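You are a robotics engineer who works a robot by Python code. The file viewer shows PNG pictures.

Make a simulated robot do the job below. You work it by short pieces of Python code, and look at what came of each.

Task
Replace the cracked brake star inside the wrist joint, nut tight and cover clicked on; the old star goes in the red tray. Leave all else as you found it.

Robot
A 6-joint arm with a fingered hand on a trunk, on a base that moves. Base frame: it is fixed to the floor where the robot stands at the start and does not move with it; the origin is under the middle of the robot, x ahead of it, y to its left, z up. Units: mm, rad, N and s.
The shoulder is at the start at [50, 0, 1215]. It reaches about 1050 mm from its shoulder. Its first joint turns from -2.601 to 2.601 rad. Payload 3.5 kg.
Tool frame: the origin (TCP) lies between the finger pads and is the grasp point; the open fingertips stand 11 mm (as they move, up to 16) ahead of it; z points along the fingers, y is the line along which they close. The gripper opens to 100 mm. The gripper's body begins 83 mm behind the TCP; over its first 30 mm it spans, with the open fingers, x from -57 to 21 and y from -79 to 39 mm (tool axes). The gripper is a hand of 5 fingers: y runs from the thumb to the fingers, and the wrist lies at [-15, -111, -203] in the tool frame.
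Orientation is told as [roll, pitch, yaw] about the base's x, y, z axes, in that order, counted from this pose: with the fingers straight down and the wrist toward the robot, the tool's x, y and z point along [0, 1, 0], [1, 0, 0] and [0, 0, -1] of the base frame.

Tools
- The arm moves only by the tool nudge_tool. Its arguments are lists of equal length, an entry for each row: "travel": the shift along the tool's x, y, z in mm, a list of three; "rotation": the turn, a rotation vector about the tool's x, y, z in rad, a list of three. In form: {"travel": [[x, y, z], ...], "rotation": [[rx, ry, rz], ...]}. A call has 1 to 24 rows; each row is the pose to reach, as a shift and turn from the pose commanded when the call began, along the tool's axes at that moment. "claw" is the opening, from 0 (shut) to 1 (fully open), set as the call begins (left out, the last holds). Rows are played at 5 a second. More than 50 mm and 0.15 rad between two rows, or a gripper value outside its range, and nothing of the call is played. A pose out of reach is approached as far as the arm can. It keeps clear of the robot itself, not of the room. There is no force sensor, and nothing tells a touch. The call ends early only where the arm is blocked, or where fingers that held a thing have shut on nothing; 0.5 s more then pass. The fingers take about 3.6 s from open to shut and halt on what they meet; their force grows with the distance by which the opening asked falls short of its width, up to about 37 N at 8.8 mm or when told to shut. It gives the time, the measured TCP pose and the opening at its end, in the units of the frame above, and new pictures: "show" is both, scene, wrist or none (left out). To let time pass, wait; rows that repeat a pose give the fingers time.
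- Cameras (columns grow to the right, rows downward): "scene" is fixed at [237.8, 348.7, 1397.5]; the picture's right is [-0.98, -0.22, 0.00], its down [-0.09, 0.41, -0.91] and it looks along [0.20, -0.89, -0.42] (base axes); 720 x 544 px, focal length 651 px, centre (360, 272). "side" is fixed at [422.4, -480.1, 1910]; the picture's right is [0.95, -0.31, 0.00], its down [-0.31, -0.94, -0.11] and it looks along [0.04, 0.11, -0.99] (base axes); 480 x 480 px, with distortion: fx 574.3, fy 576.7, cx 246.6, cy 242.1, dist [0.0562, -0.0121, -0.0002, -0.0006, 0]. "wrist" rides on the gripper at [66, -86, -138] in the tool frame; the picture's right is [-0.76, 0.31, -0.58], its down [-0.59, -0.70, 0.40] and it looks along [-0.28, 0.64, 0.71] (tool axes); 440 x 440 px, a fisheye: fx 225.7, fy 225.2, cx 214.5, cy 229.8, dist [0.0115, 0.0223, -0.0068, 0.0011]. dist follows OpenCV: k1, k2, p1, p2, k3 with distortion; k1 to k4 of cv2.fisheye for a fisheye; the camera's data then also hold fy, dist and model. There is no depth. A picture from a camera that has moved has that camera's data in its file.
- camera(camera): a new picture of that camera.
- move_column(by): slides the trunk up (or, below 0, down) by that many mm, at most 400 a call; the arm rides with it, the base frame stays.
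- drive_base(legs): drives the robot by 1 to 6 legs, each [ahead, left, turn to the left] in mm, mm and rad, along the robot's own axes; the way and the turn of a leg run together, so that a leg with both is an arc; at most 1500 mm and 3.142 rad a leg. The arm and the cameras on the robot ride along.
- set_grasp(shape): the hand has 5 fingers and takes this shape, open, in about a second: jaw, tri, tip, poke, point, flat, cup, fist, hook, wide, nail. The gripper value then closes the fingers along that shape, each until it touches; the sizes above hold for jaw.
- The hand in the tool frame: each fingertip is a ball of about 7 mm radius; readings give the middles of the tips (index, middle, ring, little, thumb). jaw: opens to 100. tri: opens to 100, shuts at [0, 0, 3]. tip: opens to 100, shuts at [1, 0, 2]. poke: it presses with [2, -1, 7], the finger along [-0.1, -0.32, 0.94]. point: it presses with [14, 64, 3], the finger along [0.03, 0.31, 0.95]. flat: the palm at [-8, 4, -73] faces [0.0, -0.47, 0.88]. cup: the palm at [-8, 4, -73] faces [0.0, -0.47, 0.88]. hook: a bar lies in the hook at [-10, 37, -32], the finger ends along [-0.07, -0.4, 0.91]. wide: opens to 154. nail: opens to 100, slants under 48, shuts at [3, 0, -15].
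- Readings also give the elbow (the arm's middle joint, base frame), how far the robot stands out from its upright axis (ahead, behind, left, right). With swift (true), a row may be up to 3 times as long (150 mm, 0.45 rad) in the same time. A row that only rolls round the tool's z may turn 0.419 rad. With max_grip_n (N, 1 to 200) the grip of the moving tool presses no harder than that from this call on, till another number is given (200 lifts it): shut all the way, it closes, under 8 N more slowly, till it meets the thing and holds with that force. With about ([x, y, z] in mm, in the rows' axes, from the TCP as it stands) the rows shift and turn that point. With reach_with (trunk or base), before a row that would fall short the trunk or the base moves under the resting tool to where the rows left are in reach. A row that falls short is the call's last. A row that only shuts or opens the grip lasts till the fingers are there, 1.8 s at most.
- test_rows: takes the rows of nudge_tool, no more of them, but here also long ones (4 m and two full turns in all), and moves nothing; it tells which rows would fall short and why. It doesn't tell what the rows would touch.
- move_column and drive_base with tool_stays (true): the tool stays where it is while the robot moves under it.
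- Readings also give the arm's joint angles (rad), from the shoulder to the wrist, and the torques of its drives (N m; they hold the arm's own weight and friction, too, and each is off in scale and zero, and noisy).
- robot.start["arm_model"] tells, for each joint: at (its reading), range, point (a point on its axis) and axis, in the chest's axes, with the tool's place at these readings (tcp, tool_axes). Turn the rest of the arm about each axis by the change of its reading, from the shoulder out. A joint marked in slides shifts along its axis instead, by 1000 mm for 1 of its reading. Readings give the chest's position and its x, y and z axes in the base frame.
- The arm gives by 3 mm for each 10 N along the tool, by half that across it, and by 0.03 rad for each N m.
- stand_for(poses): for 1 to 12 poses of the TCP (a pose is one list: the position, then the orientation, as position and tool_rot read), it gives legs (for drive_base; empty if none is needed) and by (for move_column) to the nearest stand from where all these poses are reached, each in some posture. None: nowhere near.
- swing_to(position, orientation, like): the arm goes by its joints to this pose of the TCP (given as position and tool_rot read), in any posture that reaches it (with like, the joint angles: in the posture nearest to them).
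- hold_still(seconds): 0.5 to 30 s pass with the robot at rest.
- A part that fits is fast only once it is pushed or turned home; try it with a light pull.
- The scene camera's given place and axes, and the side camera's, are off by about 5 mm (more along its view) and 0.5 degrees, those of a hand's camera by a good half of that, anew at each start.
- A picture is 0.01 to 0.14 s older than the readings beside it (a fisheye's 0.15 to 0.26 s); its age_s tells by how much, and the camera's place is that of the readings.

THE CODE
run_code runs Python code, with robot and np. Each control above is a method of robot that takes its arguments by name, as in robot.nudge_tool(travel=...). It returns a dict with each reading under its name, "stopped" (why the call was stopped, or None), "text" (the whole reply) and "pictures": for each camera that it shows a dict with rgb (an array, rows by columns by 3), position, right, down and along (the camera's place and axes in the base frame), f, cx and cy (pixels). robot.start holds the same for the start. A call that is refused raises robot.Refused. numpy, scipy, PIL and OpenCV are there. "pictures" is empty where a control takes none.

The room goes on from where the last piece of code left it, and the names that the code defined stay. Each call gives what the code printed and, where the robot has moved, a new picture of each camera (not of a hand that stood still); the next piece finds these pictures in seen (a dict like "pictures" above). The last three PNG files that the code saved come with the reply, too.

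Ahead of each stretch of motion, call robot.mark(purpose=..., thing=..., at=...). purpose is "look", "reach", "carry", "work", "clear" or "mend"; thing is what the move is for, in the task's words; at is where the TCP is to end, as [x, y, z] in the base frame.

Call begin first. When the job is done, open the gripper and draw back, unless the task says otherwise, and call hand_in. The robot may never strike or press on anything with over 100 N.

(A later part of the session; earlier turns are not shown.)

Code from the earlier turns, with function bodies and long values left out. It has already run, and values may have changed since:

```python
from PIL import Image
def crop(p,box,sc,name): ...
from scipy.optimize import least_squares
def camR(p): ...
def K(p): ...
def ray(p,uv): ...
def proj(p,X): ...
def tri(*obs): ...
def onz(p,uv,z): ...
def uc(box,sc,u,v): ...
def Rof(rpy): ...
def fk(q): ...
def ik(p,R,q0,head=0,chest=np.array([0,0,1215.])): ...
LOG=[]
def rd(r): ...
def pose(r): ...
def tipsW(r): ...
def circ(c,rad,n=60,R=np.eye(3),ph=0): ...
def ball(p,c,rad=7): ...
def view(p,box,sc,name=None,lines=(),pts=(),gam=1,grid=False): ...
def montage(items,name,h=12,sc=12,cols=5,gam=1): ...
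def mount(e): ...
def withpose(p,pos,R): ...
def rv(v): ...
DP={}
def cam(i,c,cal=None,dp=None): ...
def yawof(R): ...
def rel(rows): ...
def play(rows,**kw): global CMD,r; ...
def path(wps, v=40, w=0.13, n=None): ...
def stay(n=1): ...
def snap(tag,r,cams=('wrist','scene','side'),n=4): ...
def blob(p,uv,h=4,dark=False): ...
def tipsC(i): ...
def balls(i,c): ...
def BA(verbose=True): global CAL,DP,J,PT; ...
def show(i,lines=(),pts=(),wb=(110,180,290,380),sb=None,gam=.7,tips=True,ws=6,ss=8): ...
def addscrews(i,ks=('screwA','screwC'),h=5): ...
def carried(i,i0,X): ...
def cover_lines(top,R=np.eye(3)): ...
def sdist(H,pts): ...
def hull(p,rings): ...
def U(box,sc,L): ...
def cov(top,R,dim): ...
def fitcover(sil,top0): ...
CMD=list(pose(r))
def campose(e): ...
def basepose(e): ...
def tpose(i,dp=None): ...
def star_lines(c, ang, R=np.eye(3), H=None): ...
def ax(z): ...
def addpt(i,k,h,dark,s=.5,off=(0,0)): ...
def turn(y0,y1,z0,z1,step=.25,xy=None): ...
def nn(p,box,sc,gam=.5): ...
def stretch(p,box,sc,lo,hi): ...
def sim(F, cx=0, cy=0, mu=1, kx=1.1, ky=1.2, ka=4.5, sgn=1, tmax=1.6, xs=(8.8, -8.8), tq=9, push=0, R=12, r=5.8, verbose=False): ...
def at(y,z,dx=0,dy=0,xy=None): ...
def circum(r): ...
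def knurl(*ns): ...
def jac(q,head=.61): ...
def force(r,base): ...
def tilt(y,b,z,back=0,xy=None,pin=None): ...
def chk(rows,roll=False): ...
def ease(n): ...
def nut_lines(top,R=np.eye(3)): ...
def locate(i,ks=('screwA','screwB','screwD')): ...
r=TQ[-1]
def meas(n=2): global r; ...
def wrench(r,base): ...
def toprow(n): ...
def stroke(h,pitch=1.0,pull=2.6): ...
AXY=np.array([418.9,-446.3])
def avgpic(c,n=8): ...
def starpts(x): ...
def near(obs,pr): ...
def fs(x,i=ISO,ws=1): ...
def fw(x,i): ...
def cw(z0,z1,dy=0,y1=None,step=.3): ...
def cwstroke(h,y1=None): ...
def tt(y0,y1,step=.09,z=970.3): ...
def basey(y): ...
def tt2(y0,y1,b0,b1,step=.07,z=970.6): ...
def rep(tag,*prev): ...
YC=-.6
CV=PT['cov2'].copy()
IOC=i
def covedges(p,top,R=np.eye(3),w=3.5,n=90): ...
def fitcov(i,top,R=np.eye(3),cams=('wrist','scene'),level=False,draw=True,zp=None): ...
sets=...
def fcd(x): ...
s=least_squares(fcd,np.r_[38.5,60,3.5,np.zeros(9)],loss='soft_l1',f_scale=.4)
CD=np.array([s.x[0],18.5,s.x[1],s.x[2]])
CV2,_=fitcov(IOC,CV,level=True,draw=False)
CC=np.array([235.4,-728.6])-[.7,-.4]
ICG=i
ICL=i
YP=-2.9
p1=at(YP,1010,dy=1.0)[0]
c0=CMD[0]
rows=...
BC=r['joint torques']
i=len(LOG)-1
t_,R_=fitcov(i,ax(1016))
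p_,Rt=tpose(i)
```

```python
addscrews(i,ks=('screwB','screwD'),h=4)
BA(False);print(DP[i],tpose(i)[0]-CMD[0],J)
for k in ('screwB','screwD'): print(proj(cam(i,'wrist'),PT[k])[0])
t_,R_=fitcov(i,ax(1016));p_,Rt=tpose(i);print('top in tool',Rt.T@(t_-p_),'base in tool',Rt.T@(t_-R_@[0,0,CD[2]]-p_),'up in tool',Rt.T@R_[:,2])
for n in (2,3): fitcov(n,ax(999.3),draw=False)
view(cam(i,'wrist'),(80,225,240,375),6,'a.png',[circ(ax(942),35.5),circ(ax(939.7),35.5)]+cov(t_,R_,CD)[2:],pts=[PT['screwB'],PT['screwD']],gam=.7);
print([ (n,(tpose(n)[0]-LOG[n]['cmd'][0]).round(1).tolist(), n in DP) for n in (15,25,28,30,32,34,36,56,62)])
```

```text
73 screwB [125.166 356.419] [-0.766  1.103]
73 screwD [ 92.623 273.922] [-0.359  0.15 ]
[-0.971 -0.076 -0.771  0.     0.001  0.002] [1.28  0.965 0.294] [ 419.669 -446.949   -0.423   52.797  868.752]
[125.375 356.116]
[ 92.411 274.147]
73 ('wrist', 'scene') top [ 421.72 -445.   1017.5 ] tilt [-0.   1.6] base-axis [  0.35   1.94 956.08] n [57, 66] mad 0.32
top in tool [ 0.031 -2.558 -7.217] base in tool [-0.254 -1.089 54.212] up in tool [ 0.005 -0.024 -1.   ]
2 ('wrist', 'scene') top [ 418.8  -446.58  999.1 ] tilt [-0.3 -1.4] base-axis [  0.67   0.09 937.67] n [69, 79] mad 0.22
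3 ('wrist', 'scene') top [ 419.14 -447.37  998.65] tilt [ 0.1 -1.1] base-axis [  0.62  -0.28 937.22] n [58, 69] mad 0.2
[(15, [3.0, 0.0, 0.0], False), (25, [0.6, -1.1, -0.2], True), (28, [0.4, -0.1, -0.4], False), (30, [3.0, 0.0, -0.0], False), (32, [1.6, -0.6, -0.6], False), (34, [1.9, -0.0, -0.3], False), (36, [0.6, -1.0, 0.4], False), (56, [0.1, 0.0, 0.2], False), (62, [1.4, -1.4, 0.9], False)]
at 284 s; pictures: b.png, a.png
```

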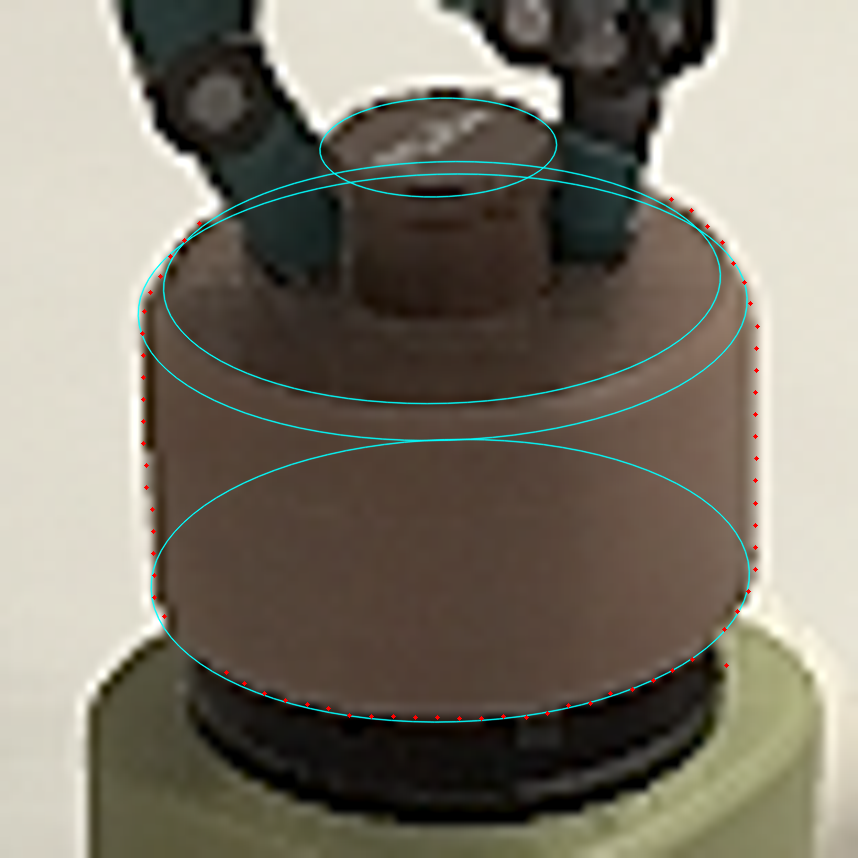

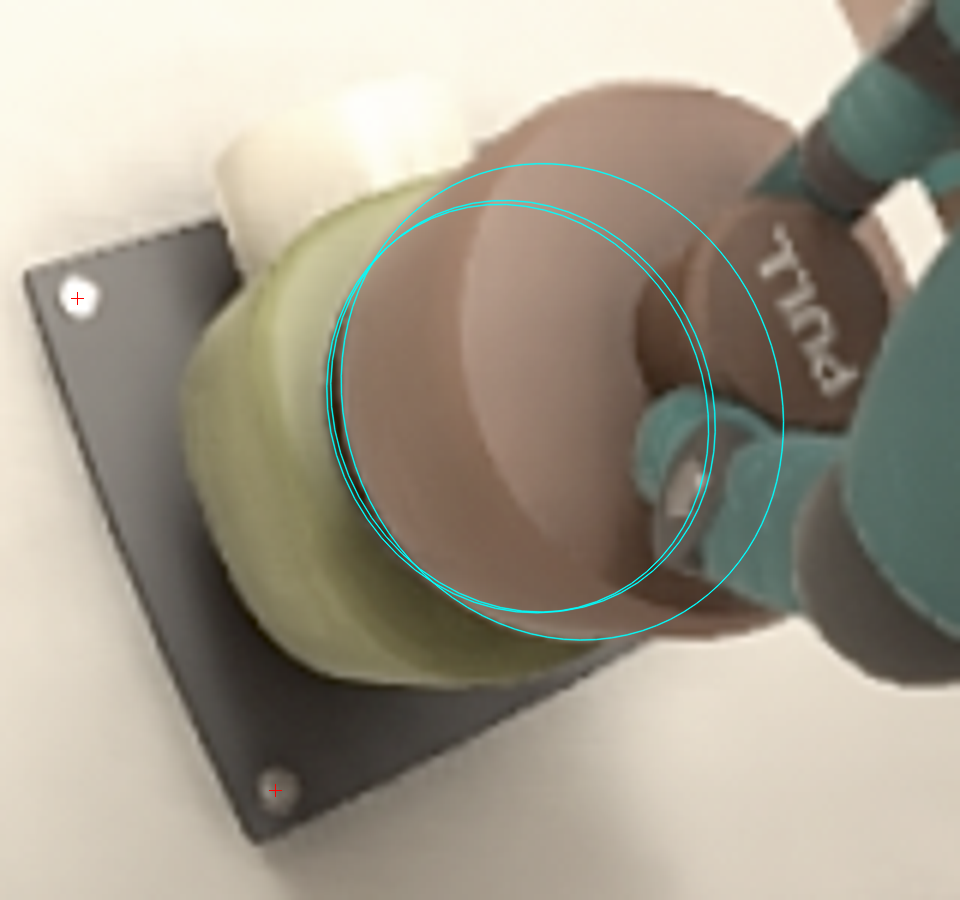

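```python
CP=CMD[0][:2]+[.1,-1.1]
robot.mark(purpose='carry',thing='cover',at=[*CP,991.5])
play([at(YP,z,xy=CP) for z in (1007,1002,998.5,997)])
meas(1);wrench(r,BC);snap('cover low',r);i=len(LOG)-1;ICW=i
addscrews(i,ks=('screwB','screwD'),h=4);BA(False);print(DP[i],tpose(i)[0]-CMD[0])
t_,R_=fitcov(i,ax(1004.5));p_,Rt=tpose(i);print('top in tool',Rt.T@(t_-p_),'base in tool',Rt.T@(t_-R_@[0,0,CD[2]]-p_),'up in tool',Rt.T@R_[:,2])
Image.fromarray(np.hstack([view(cam(n,'scene'),(320,270,400,360),10,None,gam=.7) for n in (2,i)])).save('c.png')
```

```text
t 284.8 stop None pos [ 419.1 -446.6  997. ] [-0.002, -0.003, -2.902] err [1.071 1.039 0.   ] [ 1.228  3.39  -2.003] w 26.8 tips [[1.0, 16.3, 2.8], [-7.7, -15.2, -49.0], [-0.2, -21.1, 3.5]] tq [-0.72, 16.43, -1.19, -1.31, -0.68, -0.4, -0.04]
F tool [-0.  -0.2 -0.4] T -0.05 nut in tool [ 0.5 -0.7 27.2] tips [1.0, 16.3, 2.8] [-0.2, -21.1, 3.5] dt [-0.06   0.36  -0.44   0.01   0.085  0.04 ]
74 screwB [129.009 357.785] [-0.352  0.598]
74 screwD [ 94.772 271.735] [ 0.062 -0.143]
[-0.396 -0.084 -0.676  0.     0.     0.001] [ 1.689  0.864 -0.343]
74 ('wrist', 'scene') top [ 420.01 -443.54 1002.12] tilt [-2.9 -0.4] base-axis [  0.68   0.3  940.75] n [60, 57] mad 0.35
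top in tool [-3.088 -1.045 -5.454] base in tool [ 0.178 -0.876 55.907] up in tool [-0.053 -0.003 -0.999]
at 285 s; pictures: scene, wrist, side, a.png, b.png, c.png
```

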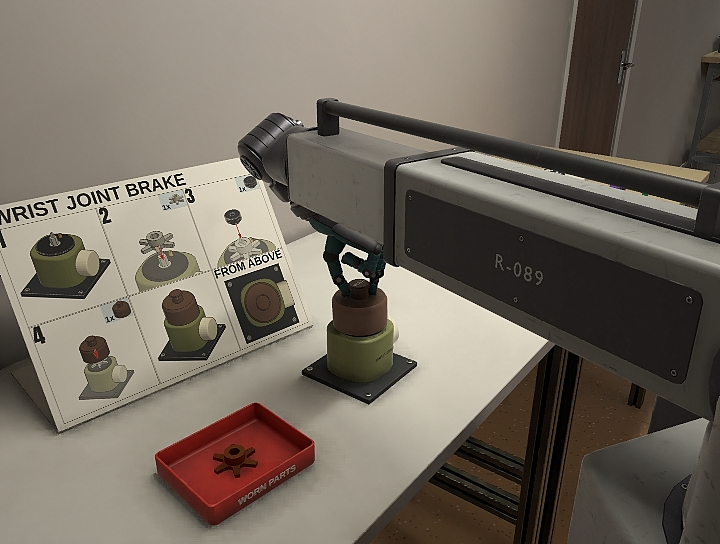

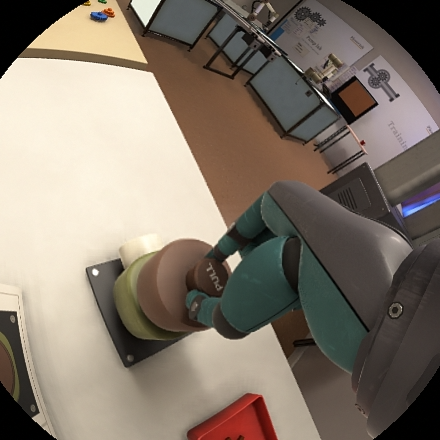

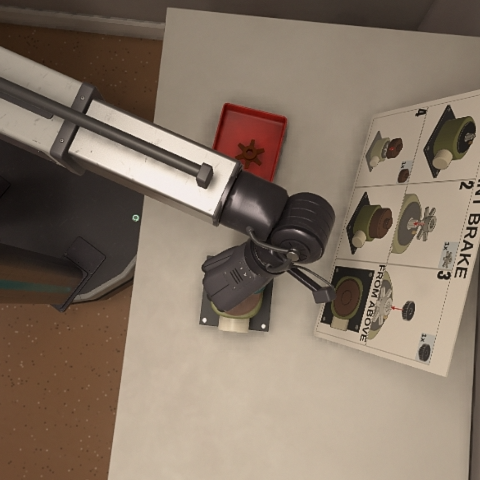

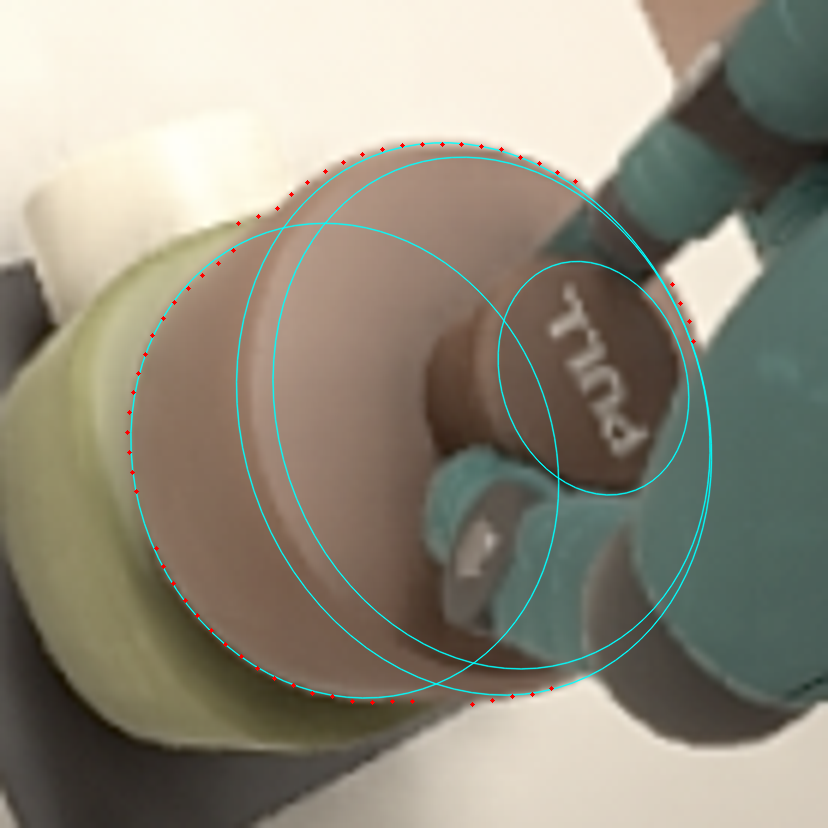

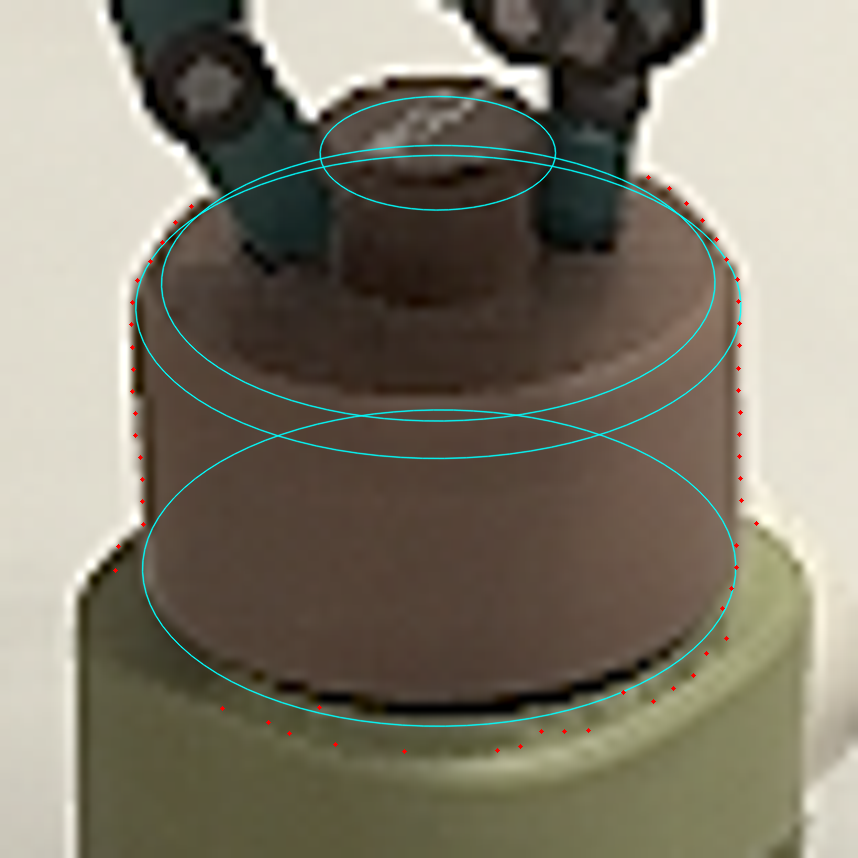

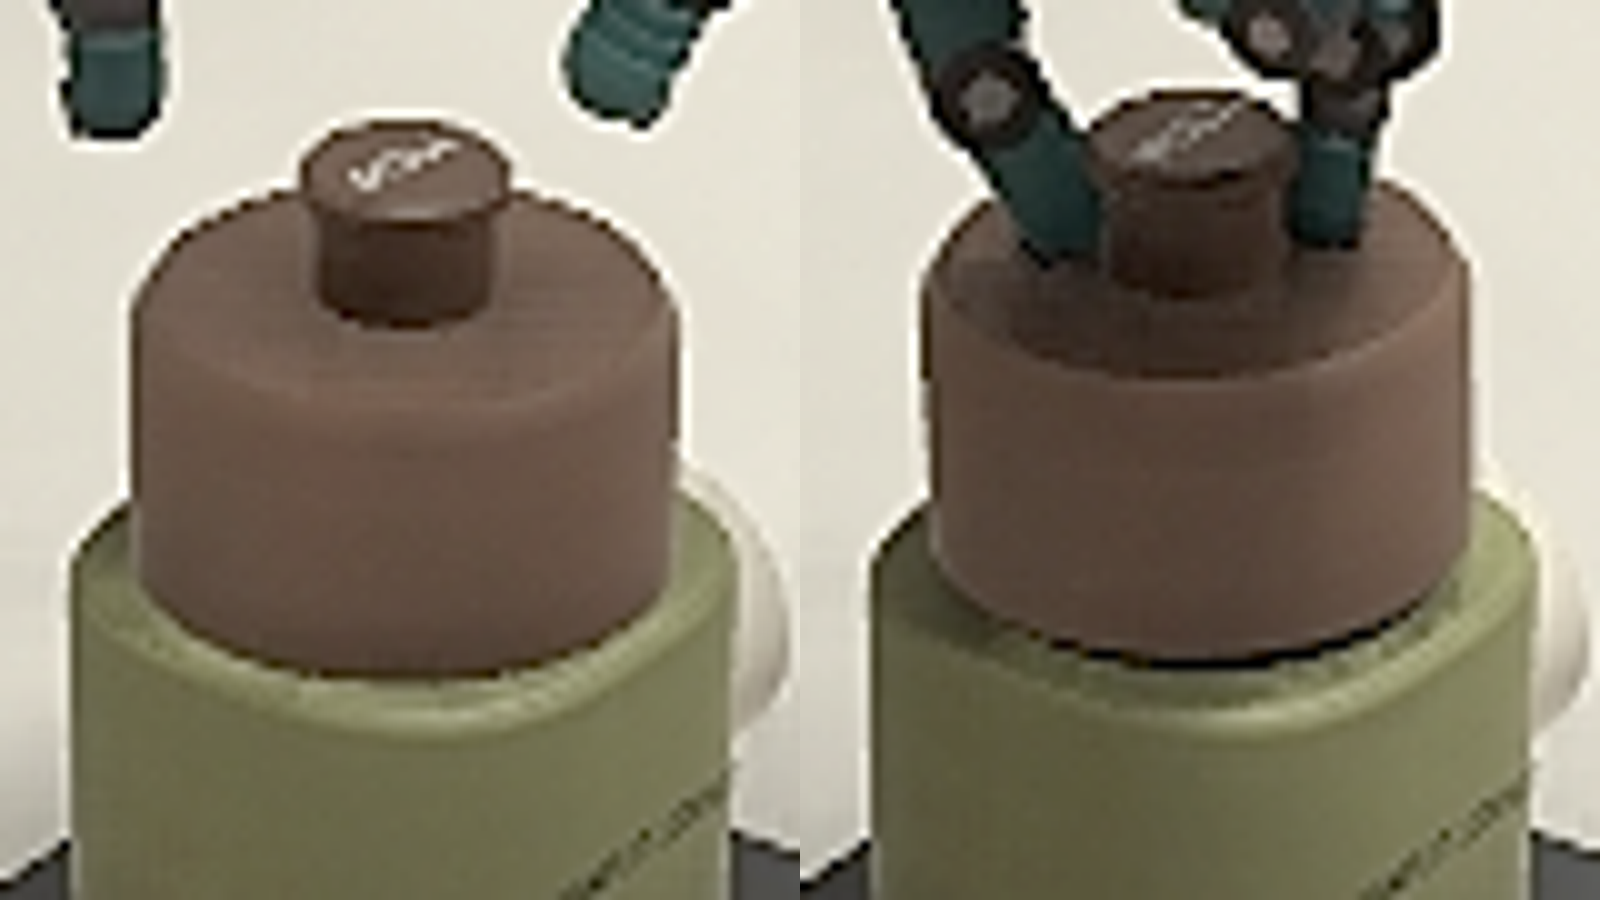

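```python
RC=rv([0,-.022,0])@Rof([0,0,YP]);CP2=CP+[-.6-1.2,-.2]
robot.mark(purpose='carry',thing='cover',at=[*CP2,990.5])
play([(np.r_[CP2,z],RC) for z in (996.3,995,993.4,991.8,990.5)])
def crep(tag):
    meas(1);wrench(r,BC);snap(tag,r);n=len(LOG)-1;print(n,tpose(n)[0]-CMD[0])
    Image.fromarray(np.hstack([view(cam(k,'scene'),(325,272,397,346),9,None,gam=.7) for k in (2,n-1,n)])).save('b.png')
    Image.fromarray(np.hstack([view(cam(k,'wrist'),(105,220,255,360),6,None,gam=.6) for k in (n-1,n)])).save('a.png')
    for k in (1,2,n): print(k,LOG[k]['scene']['rgb'].astype(float).mean(2)[279:288,357:364].mean(1).round(),LOG[k]['scene']['rgb'].astype(float)[334:343,354:367,1].mean(1).round())
    return n
i=crep('cover set')
```

```text
t 286.4 stop None pos [ 418.1 -446.6  993.5] [0.005, 0.023, -2.901] err [1.871 1.239 3.   ] [ 0.648 -1.529 -1.05 ] w 26.9 tips [[1.0, 16.3, 2.8], [-7.7, -15.2, -49.0], [-0.2, -21.1, 3.5]] tq [0.43, 13.6, -0.84, -0.98, -0.47, -0.48, -0.04]
F tool [-0.3  1.7  3.1] T -0.0 nut in tool [ 0.6 -0.9 23.5] tips [1.0, 16.3, 2.8] [-0.2, -21.1, 3.5] dt [ 1.09  -1.83  -1.51   0.12  -0.025 -0.02 ]
75 [1.658 1.68  2.608]
1 [207. 209. 246.  34.  75.  82. 157. 126. 111.] [ 39.  36.  34.  22.  85. 112. 112. 137. 113.]
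2 [206. 209. 248.  24.  64.  72. 134. 105.  93.] [ 38.  35.  34.  23.  79. 104. 105. 128. 108.]
75 [207. 235. 114.  28.  67.  69.  66.  78.  49.] [31. 30. 28. 25. 76. 66. 73. 93. 91.]
at 287 s; pictures: scene, wrist, side, b.png, a.png
```

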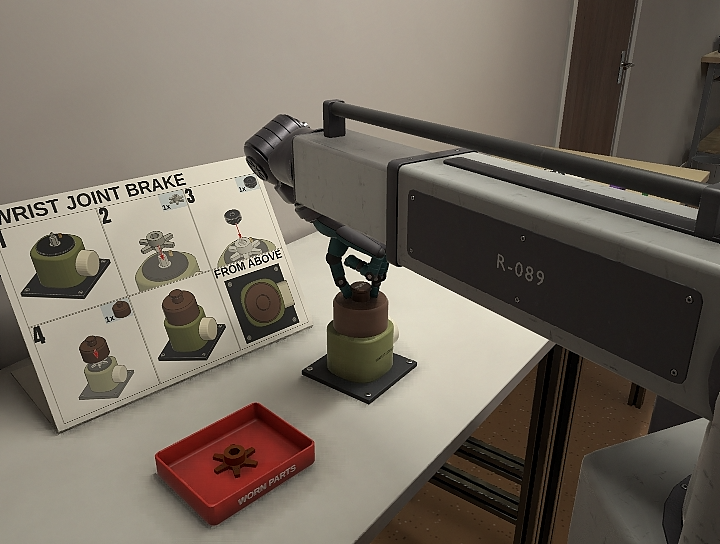

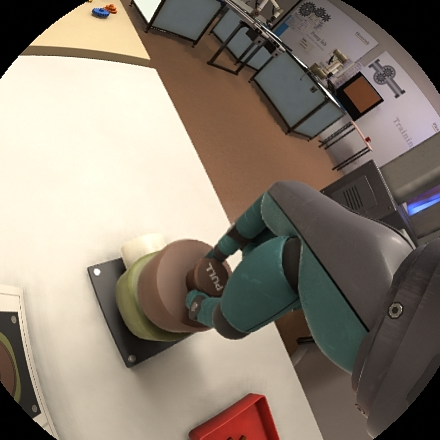

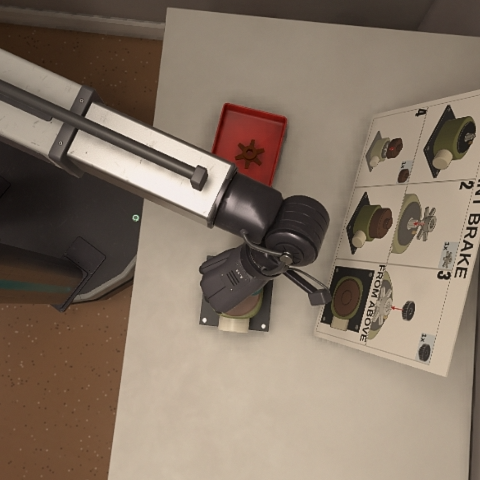

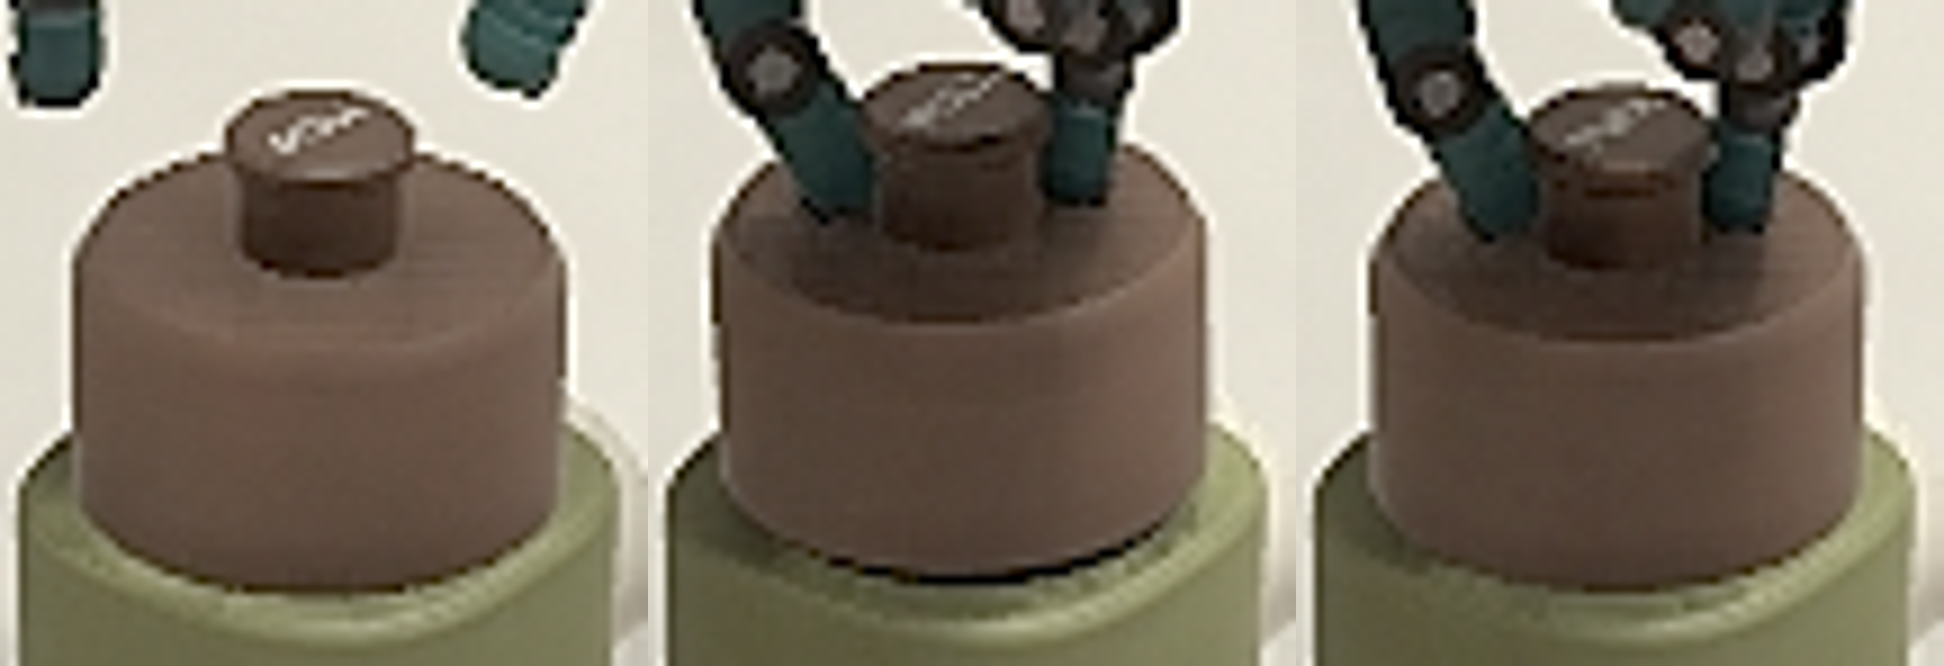

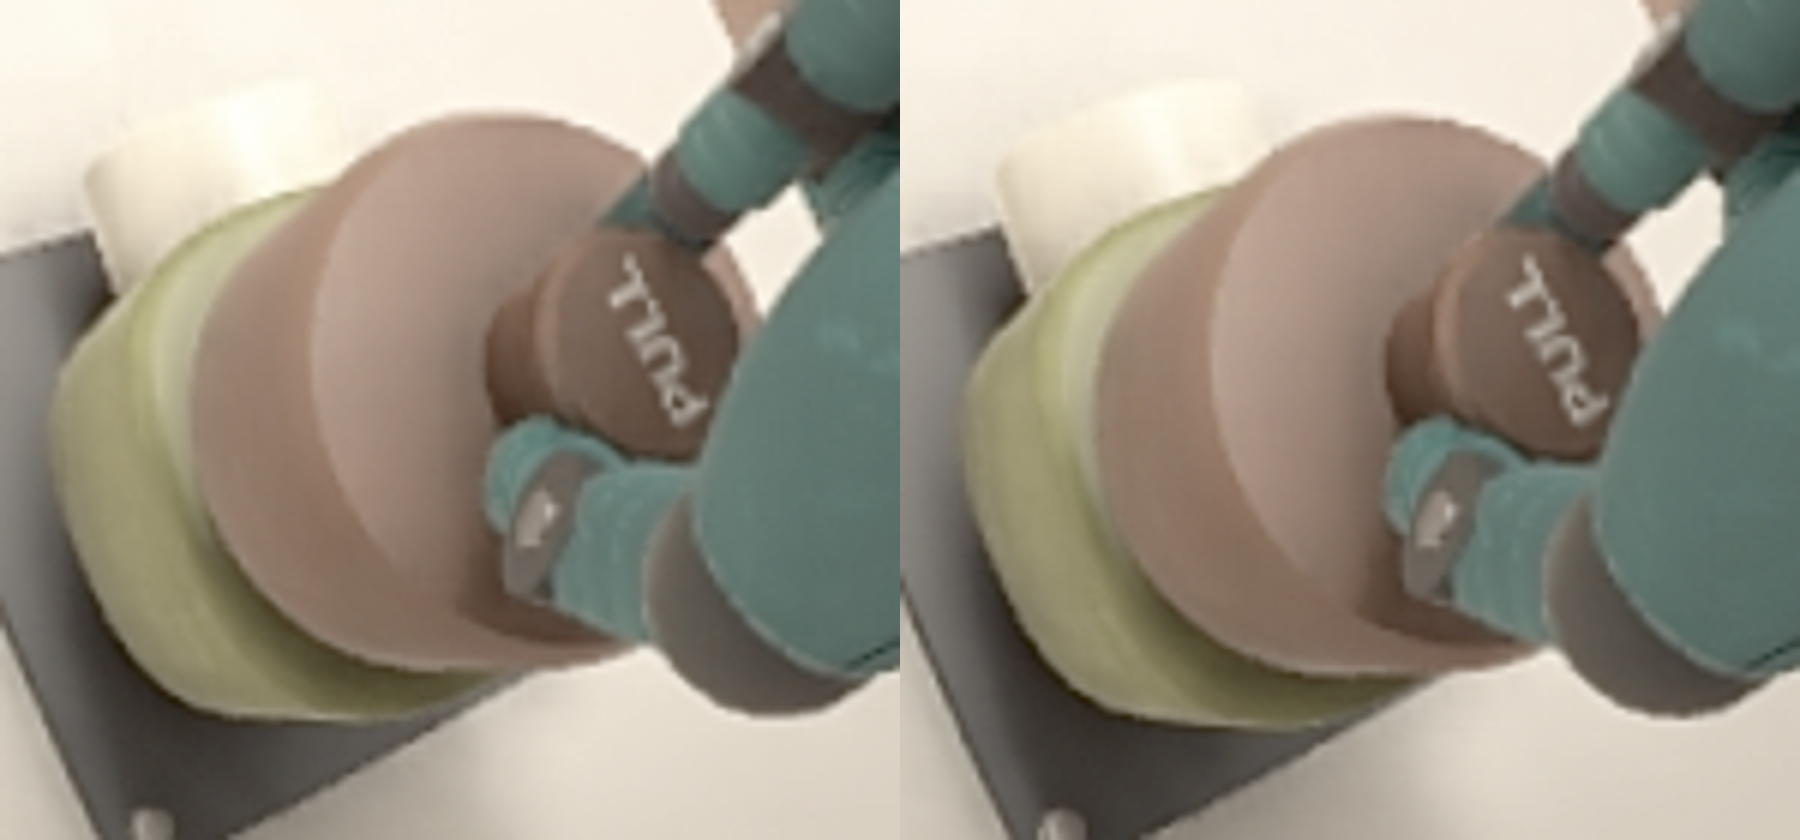

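```python
robot.mark(purpose='work',thing='cover',at=[*CP2,980])
play([(np.r_[CP2,z],RC) for z in (989,986.5,984,981.5,980)])
i=crep('cover press1')
```

```text
t 288.2 stop None pos [ 416.5 -446.8  990.1] [0.01, 0.023, -2.902] err [ 0.271  1.039 10.1  ] [-4.208 -2.72  -2.161] w 29.2 tips [[1.1, 15.1, 3.3], [-7.7, -15.2, -49.0], [0.8, -21.8, 2.2]] tq [0.37, 0.0, -1.14, -1.74, 1.62, 0.35, -0.34]
F tool [-1.1  2.3 25.6] T 0.14 nut in tool [ 0.7 -2.6 20.2] tips [1.1, 15.1, 3.3] [0.8, -21.8, 2.2] dt [  0.96  -15.41   -1.72    2.38    0.825  -0.38 ]
76 [ 0.203  0.576 11.069]
1 [207. 209. 246.  34.  75.  82. 157. 126. 111.] [ 39.  36.  34.  22.  85. 112. 112. 137. 113.]
2 [206. 209. 248.  24.  64.  72. 134. 105.  93.] [ 38.  35.  34.  23.  79. 104. 105. 128. 108.]
76 [206. 210. 247.  10.  53.  54.  80.  76.  68.] [31. 28. 28. 19. 55. 73. 76. 92. 88.]
at 289 s; pictures: scene, wrist, side, b.png, a.png
```

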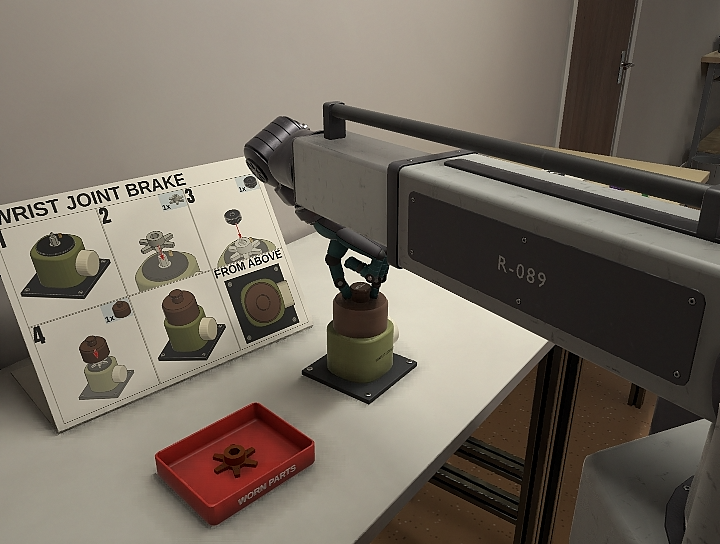

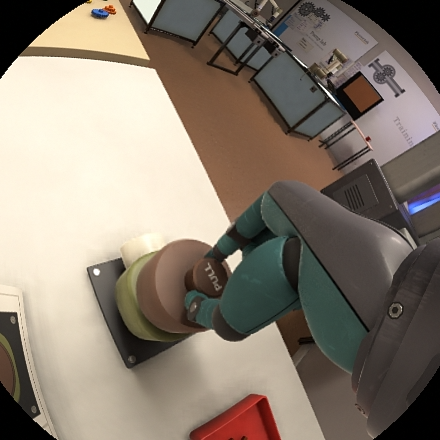

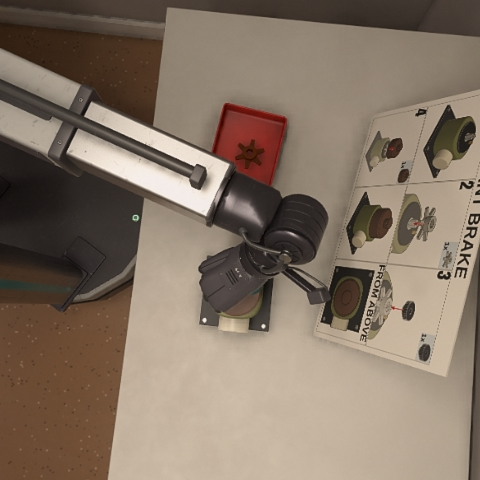

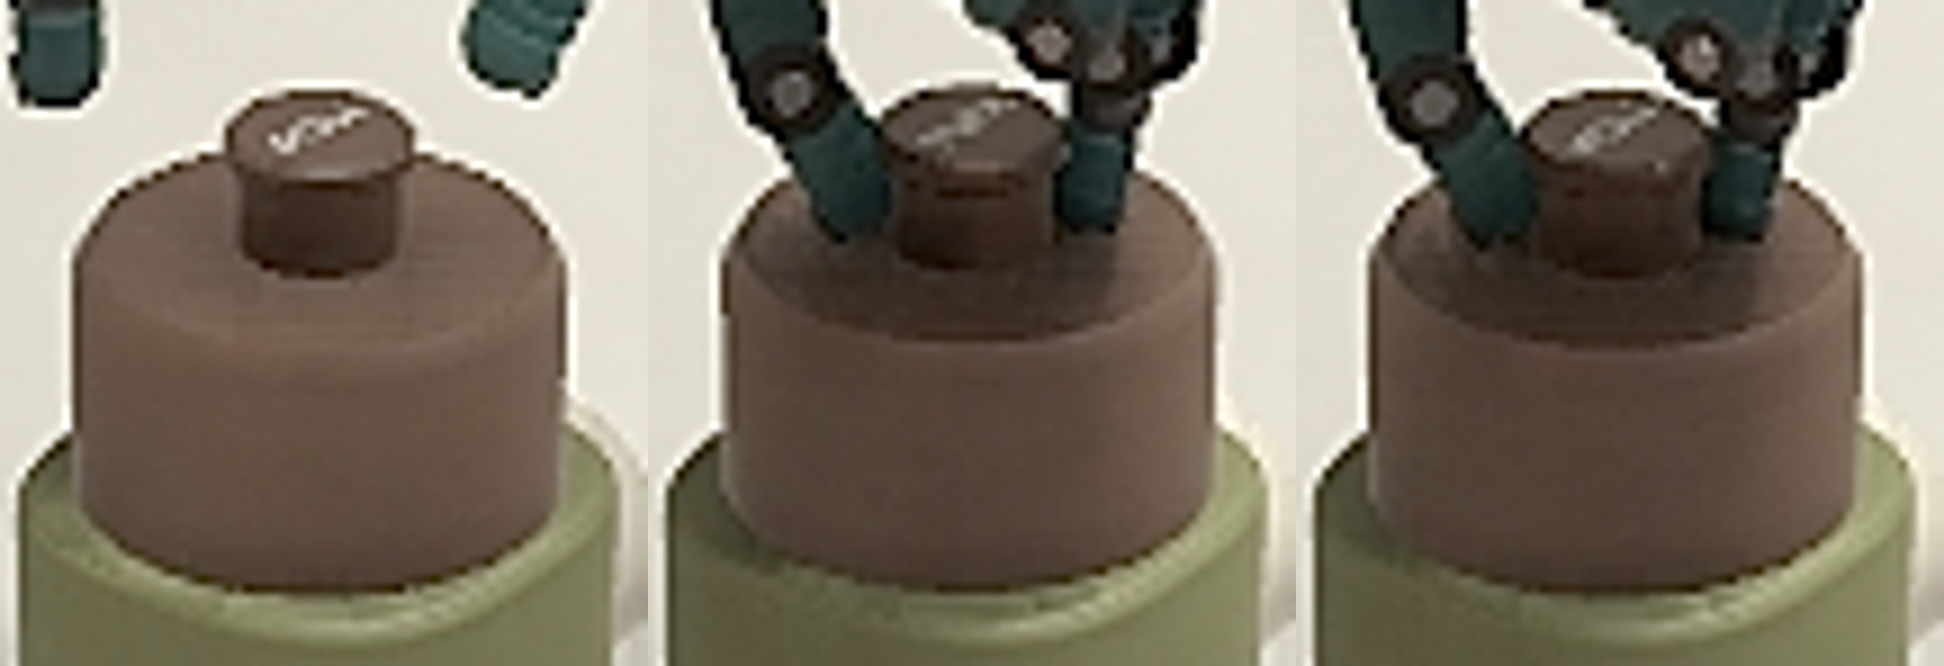

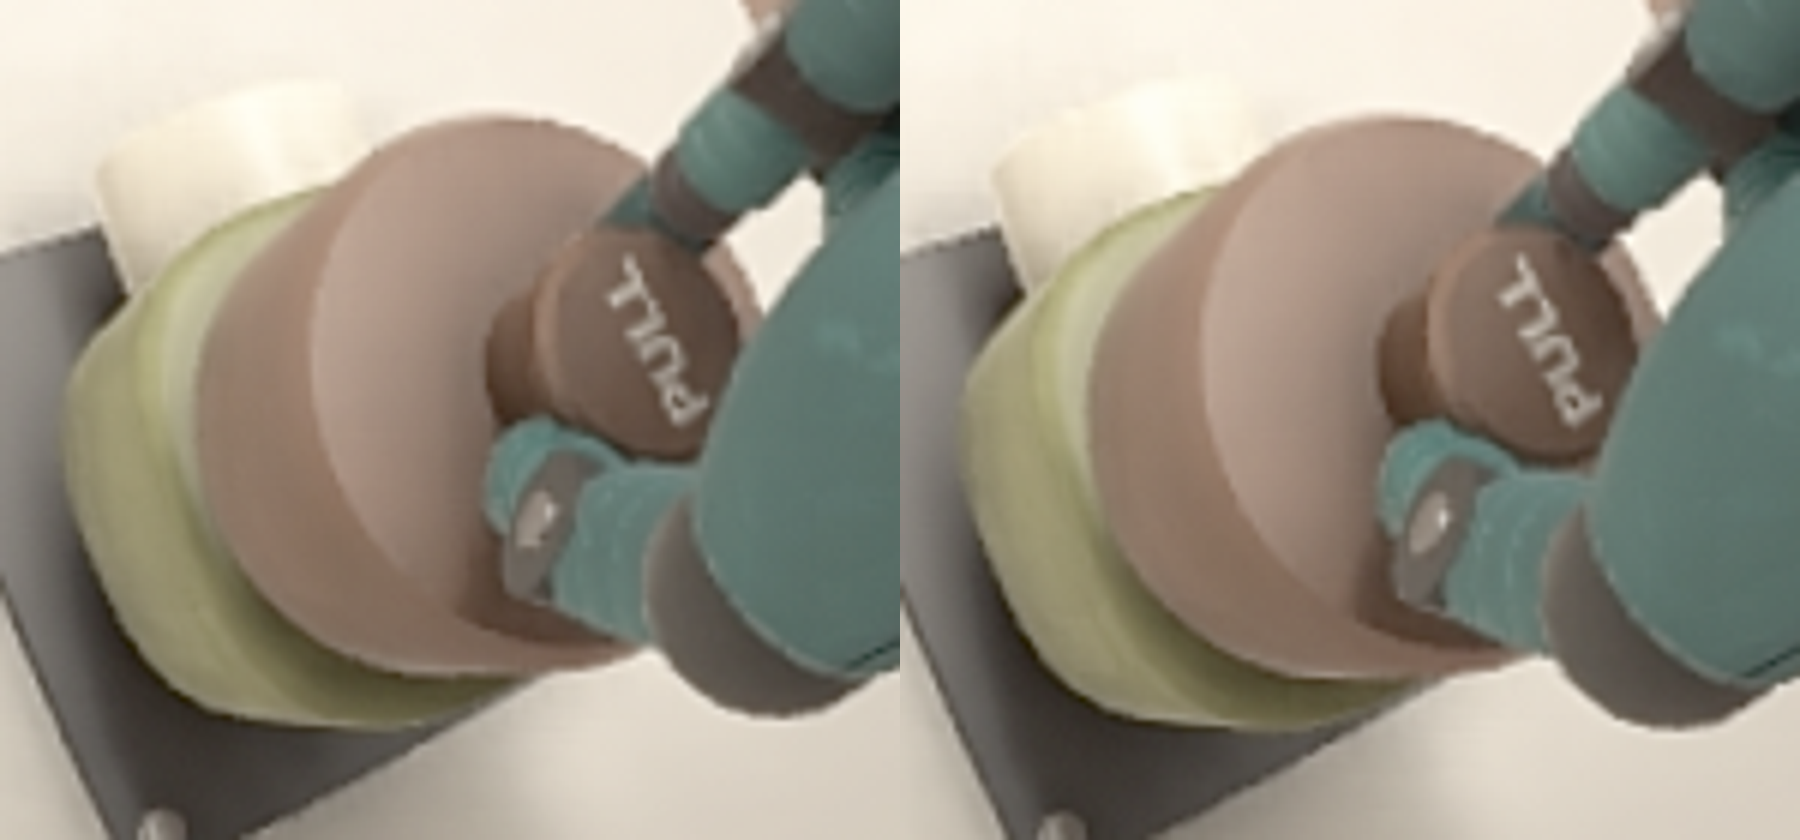

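```python
robot.mark(purpose='work',thing='cover',at=[*CP2,993.2])
play([(np.r_[CP2+[.5,.3],z],RC) for z in (983,987.5,991,992.5,993.2)])
i=crep('cover pull')
for k in (2,i-1,i): print(k);print(LOG[k]['scene']['rgb'][281:286,350:371].mean(2).astype(int))
```

```text
t 289.9 stop None pos [ 416.8 -446.9  993.8] [0.004, 0.021, -2.901] err [0.071 0.639 0.6  ] [ 1.141  0.652 -1.029] w 27.9 tips [[1.9, 15.1, 2.6], [-7.7, -15.2, -49.0], [0.9, -21.6, 1.9]] tq [0.1, 18.29, -1.22, -0.47, -1.24, -0.69, 0.03]
F tool [ 0.3 -0.7 -4.5] T -0.06 nut in tool [ 0.4 -2.1 23.8] tips [1.3, 15.9, 3.5] [0.9, -21.6, 1.9] dt [-0.26   2.87  -0.18  -0.37   0.055  0.1  ]
77 [ 0.939  0.128 -0.261]
1 [207. 209. 246.  34.  75.  82. 157. 126. 111.] [ 39.  36.  34.  22.  85. 112. 112. 137. 113.]
2 [206. 209. 248.  24.  64.  72. 134. 105.  93.] [ 38.  35.  34.  23.  79. 104. 105. 128. 108.]
77 [206. 210. 247.   7.  50.  51.  75.  71.  63.] [30. 29. 27. 19. 56. 75. 78. 97. 89.]
2
[[205 205 206 209 219 225 237 247 248 249 248 249 248 246 237 225 217 210 208 209 208]
 [205 210 223 249 186 170 100  20  25  26  26  27  25  17 101 149 223 237 218 211 207]
 [210 235 195  14  33  41  53  62  64  64  63  61  89  43  35  29  45  95 229 232 211]
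 [242 147  26  59  67  69  68  66  58  53  62  46  60 157 192 131  55  49  23 149 239]
 [129  32  64  70  68  67  63  49 123 150 119 159 145 190  38  56  67  69  61  29 154]]
76
[[205 205 207 209 216 228 239 249 251 251 220 252 251 250 241 248 237   0   0   7  11]
 [206 209 224 249 230 165  95   5  13  14  11  12  11   5  95 149 247 255 104   0   0]
 [212 239 198   2  13  24  35  48  49  52  48  91  44  36  21  60   5 108 235 255 242]
 [246 149   8  42  51  53  52  52  45  44  43  37  50 104 127  40  40  27   7  79 255]
 [134  14  43  50  49  50  47  41  67  92  81  99 104  72  33  45  47  45  38  16 128]]
77
[[200 207 206 208 215 225 240 250 252 253 221 253 251 249 241 231 244 236  65  93   0]
 [200 211 225 249 229 168  94   2   7   9   8   7   8   3  95 144 227 253 248 237 255]
 [206 233 200   1  10  20  32  44  46  47  45  88  43  36  21  58   2  94 196 231 252]
 [250 149   9  38  47  50  50  49  43  42  38  37  48  98 116  38  39  24   3  96 247]
 [137  11  38  47  48  49  45  39  65  85  75  90 101  66  33  44  45  46  36  20  63]]
at 290 s; pictures: scene, wrist, side, b.png, a.png
```

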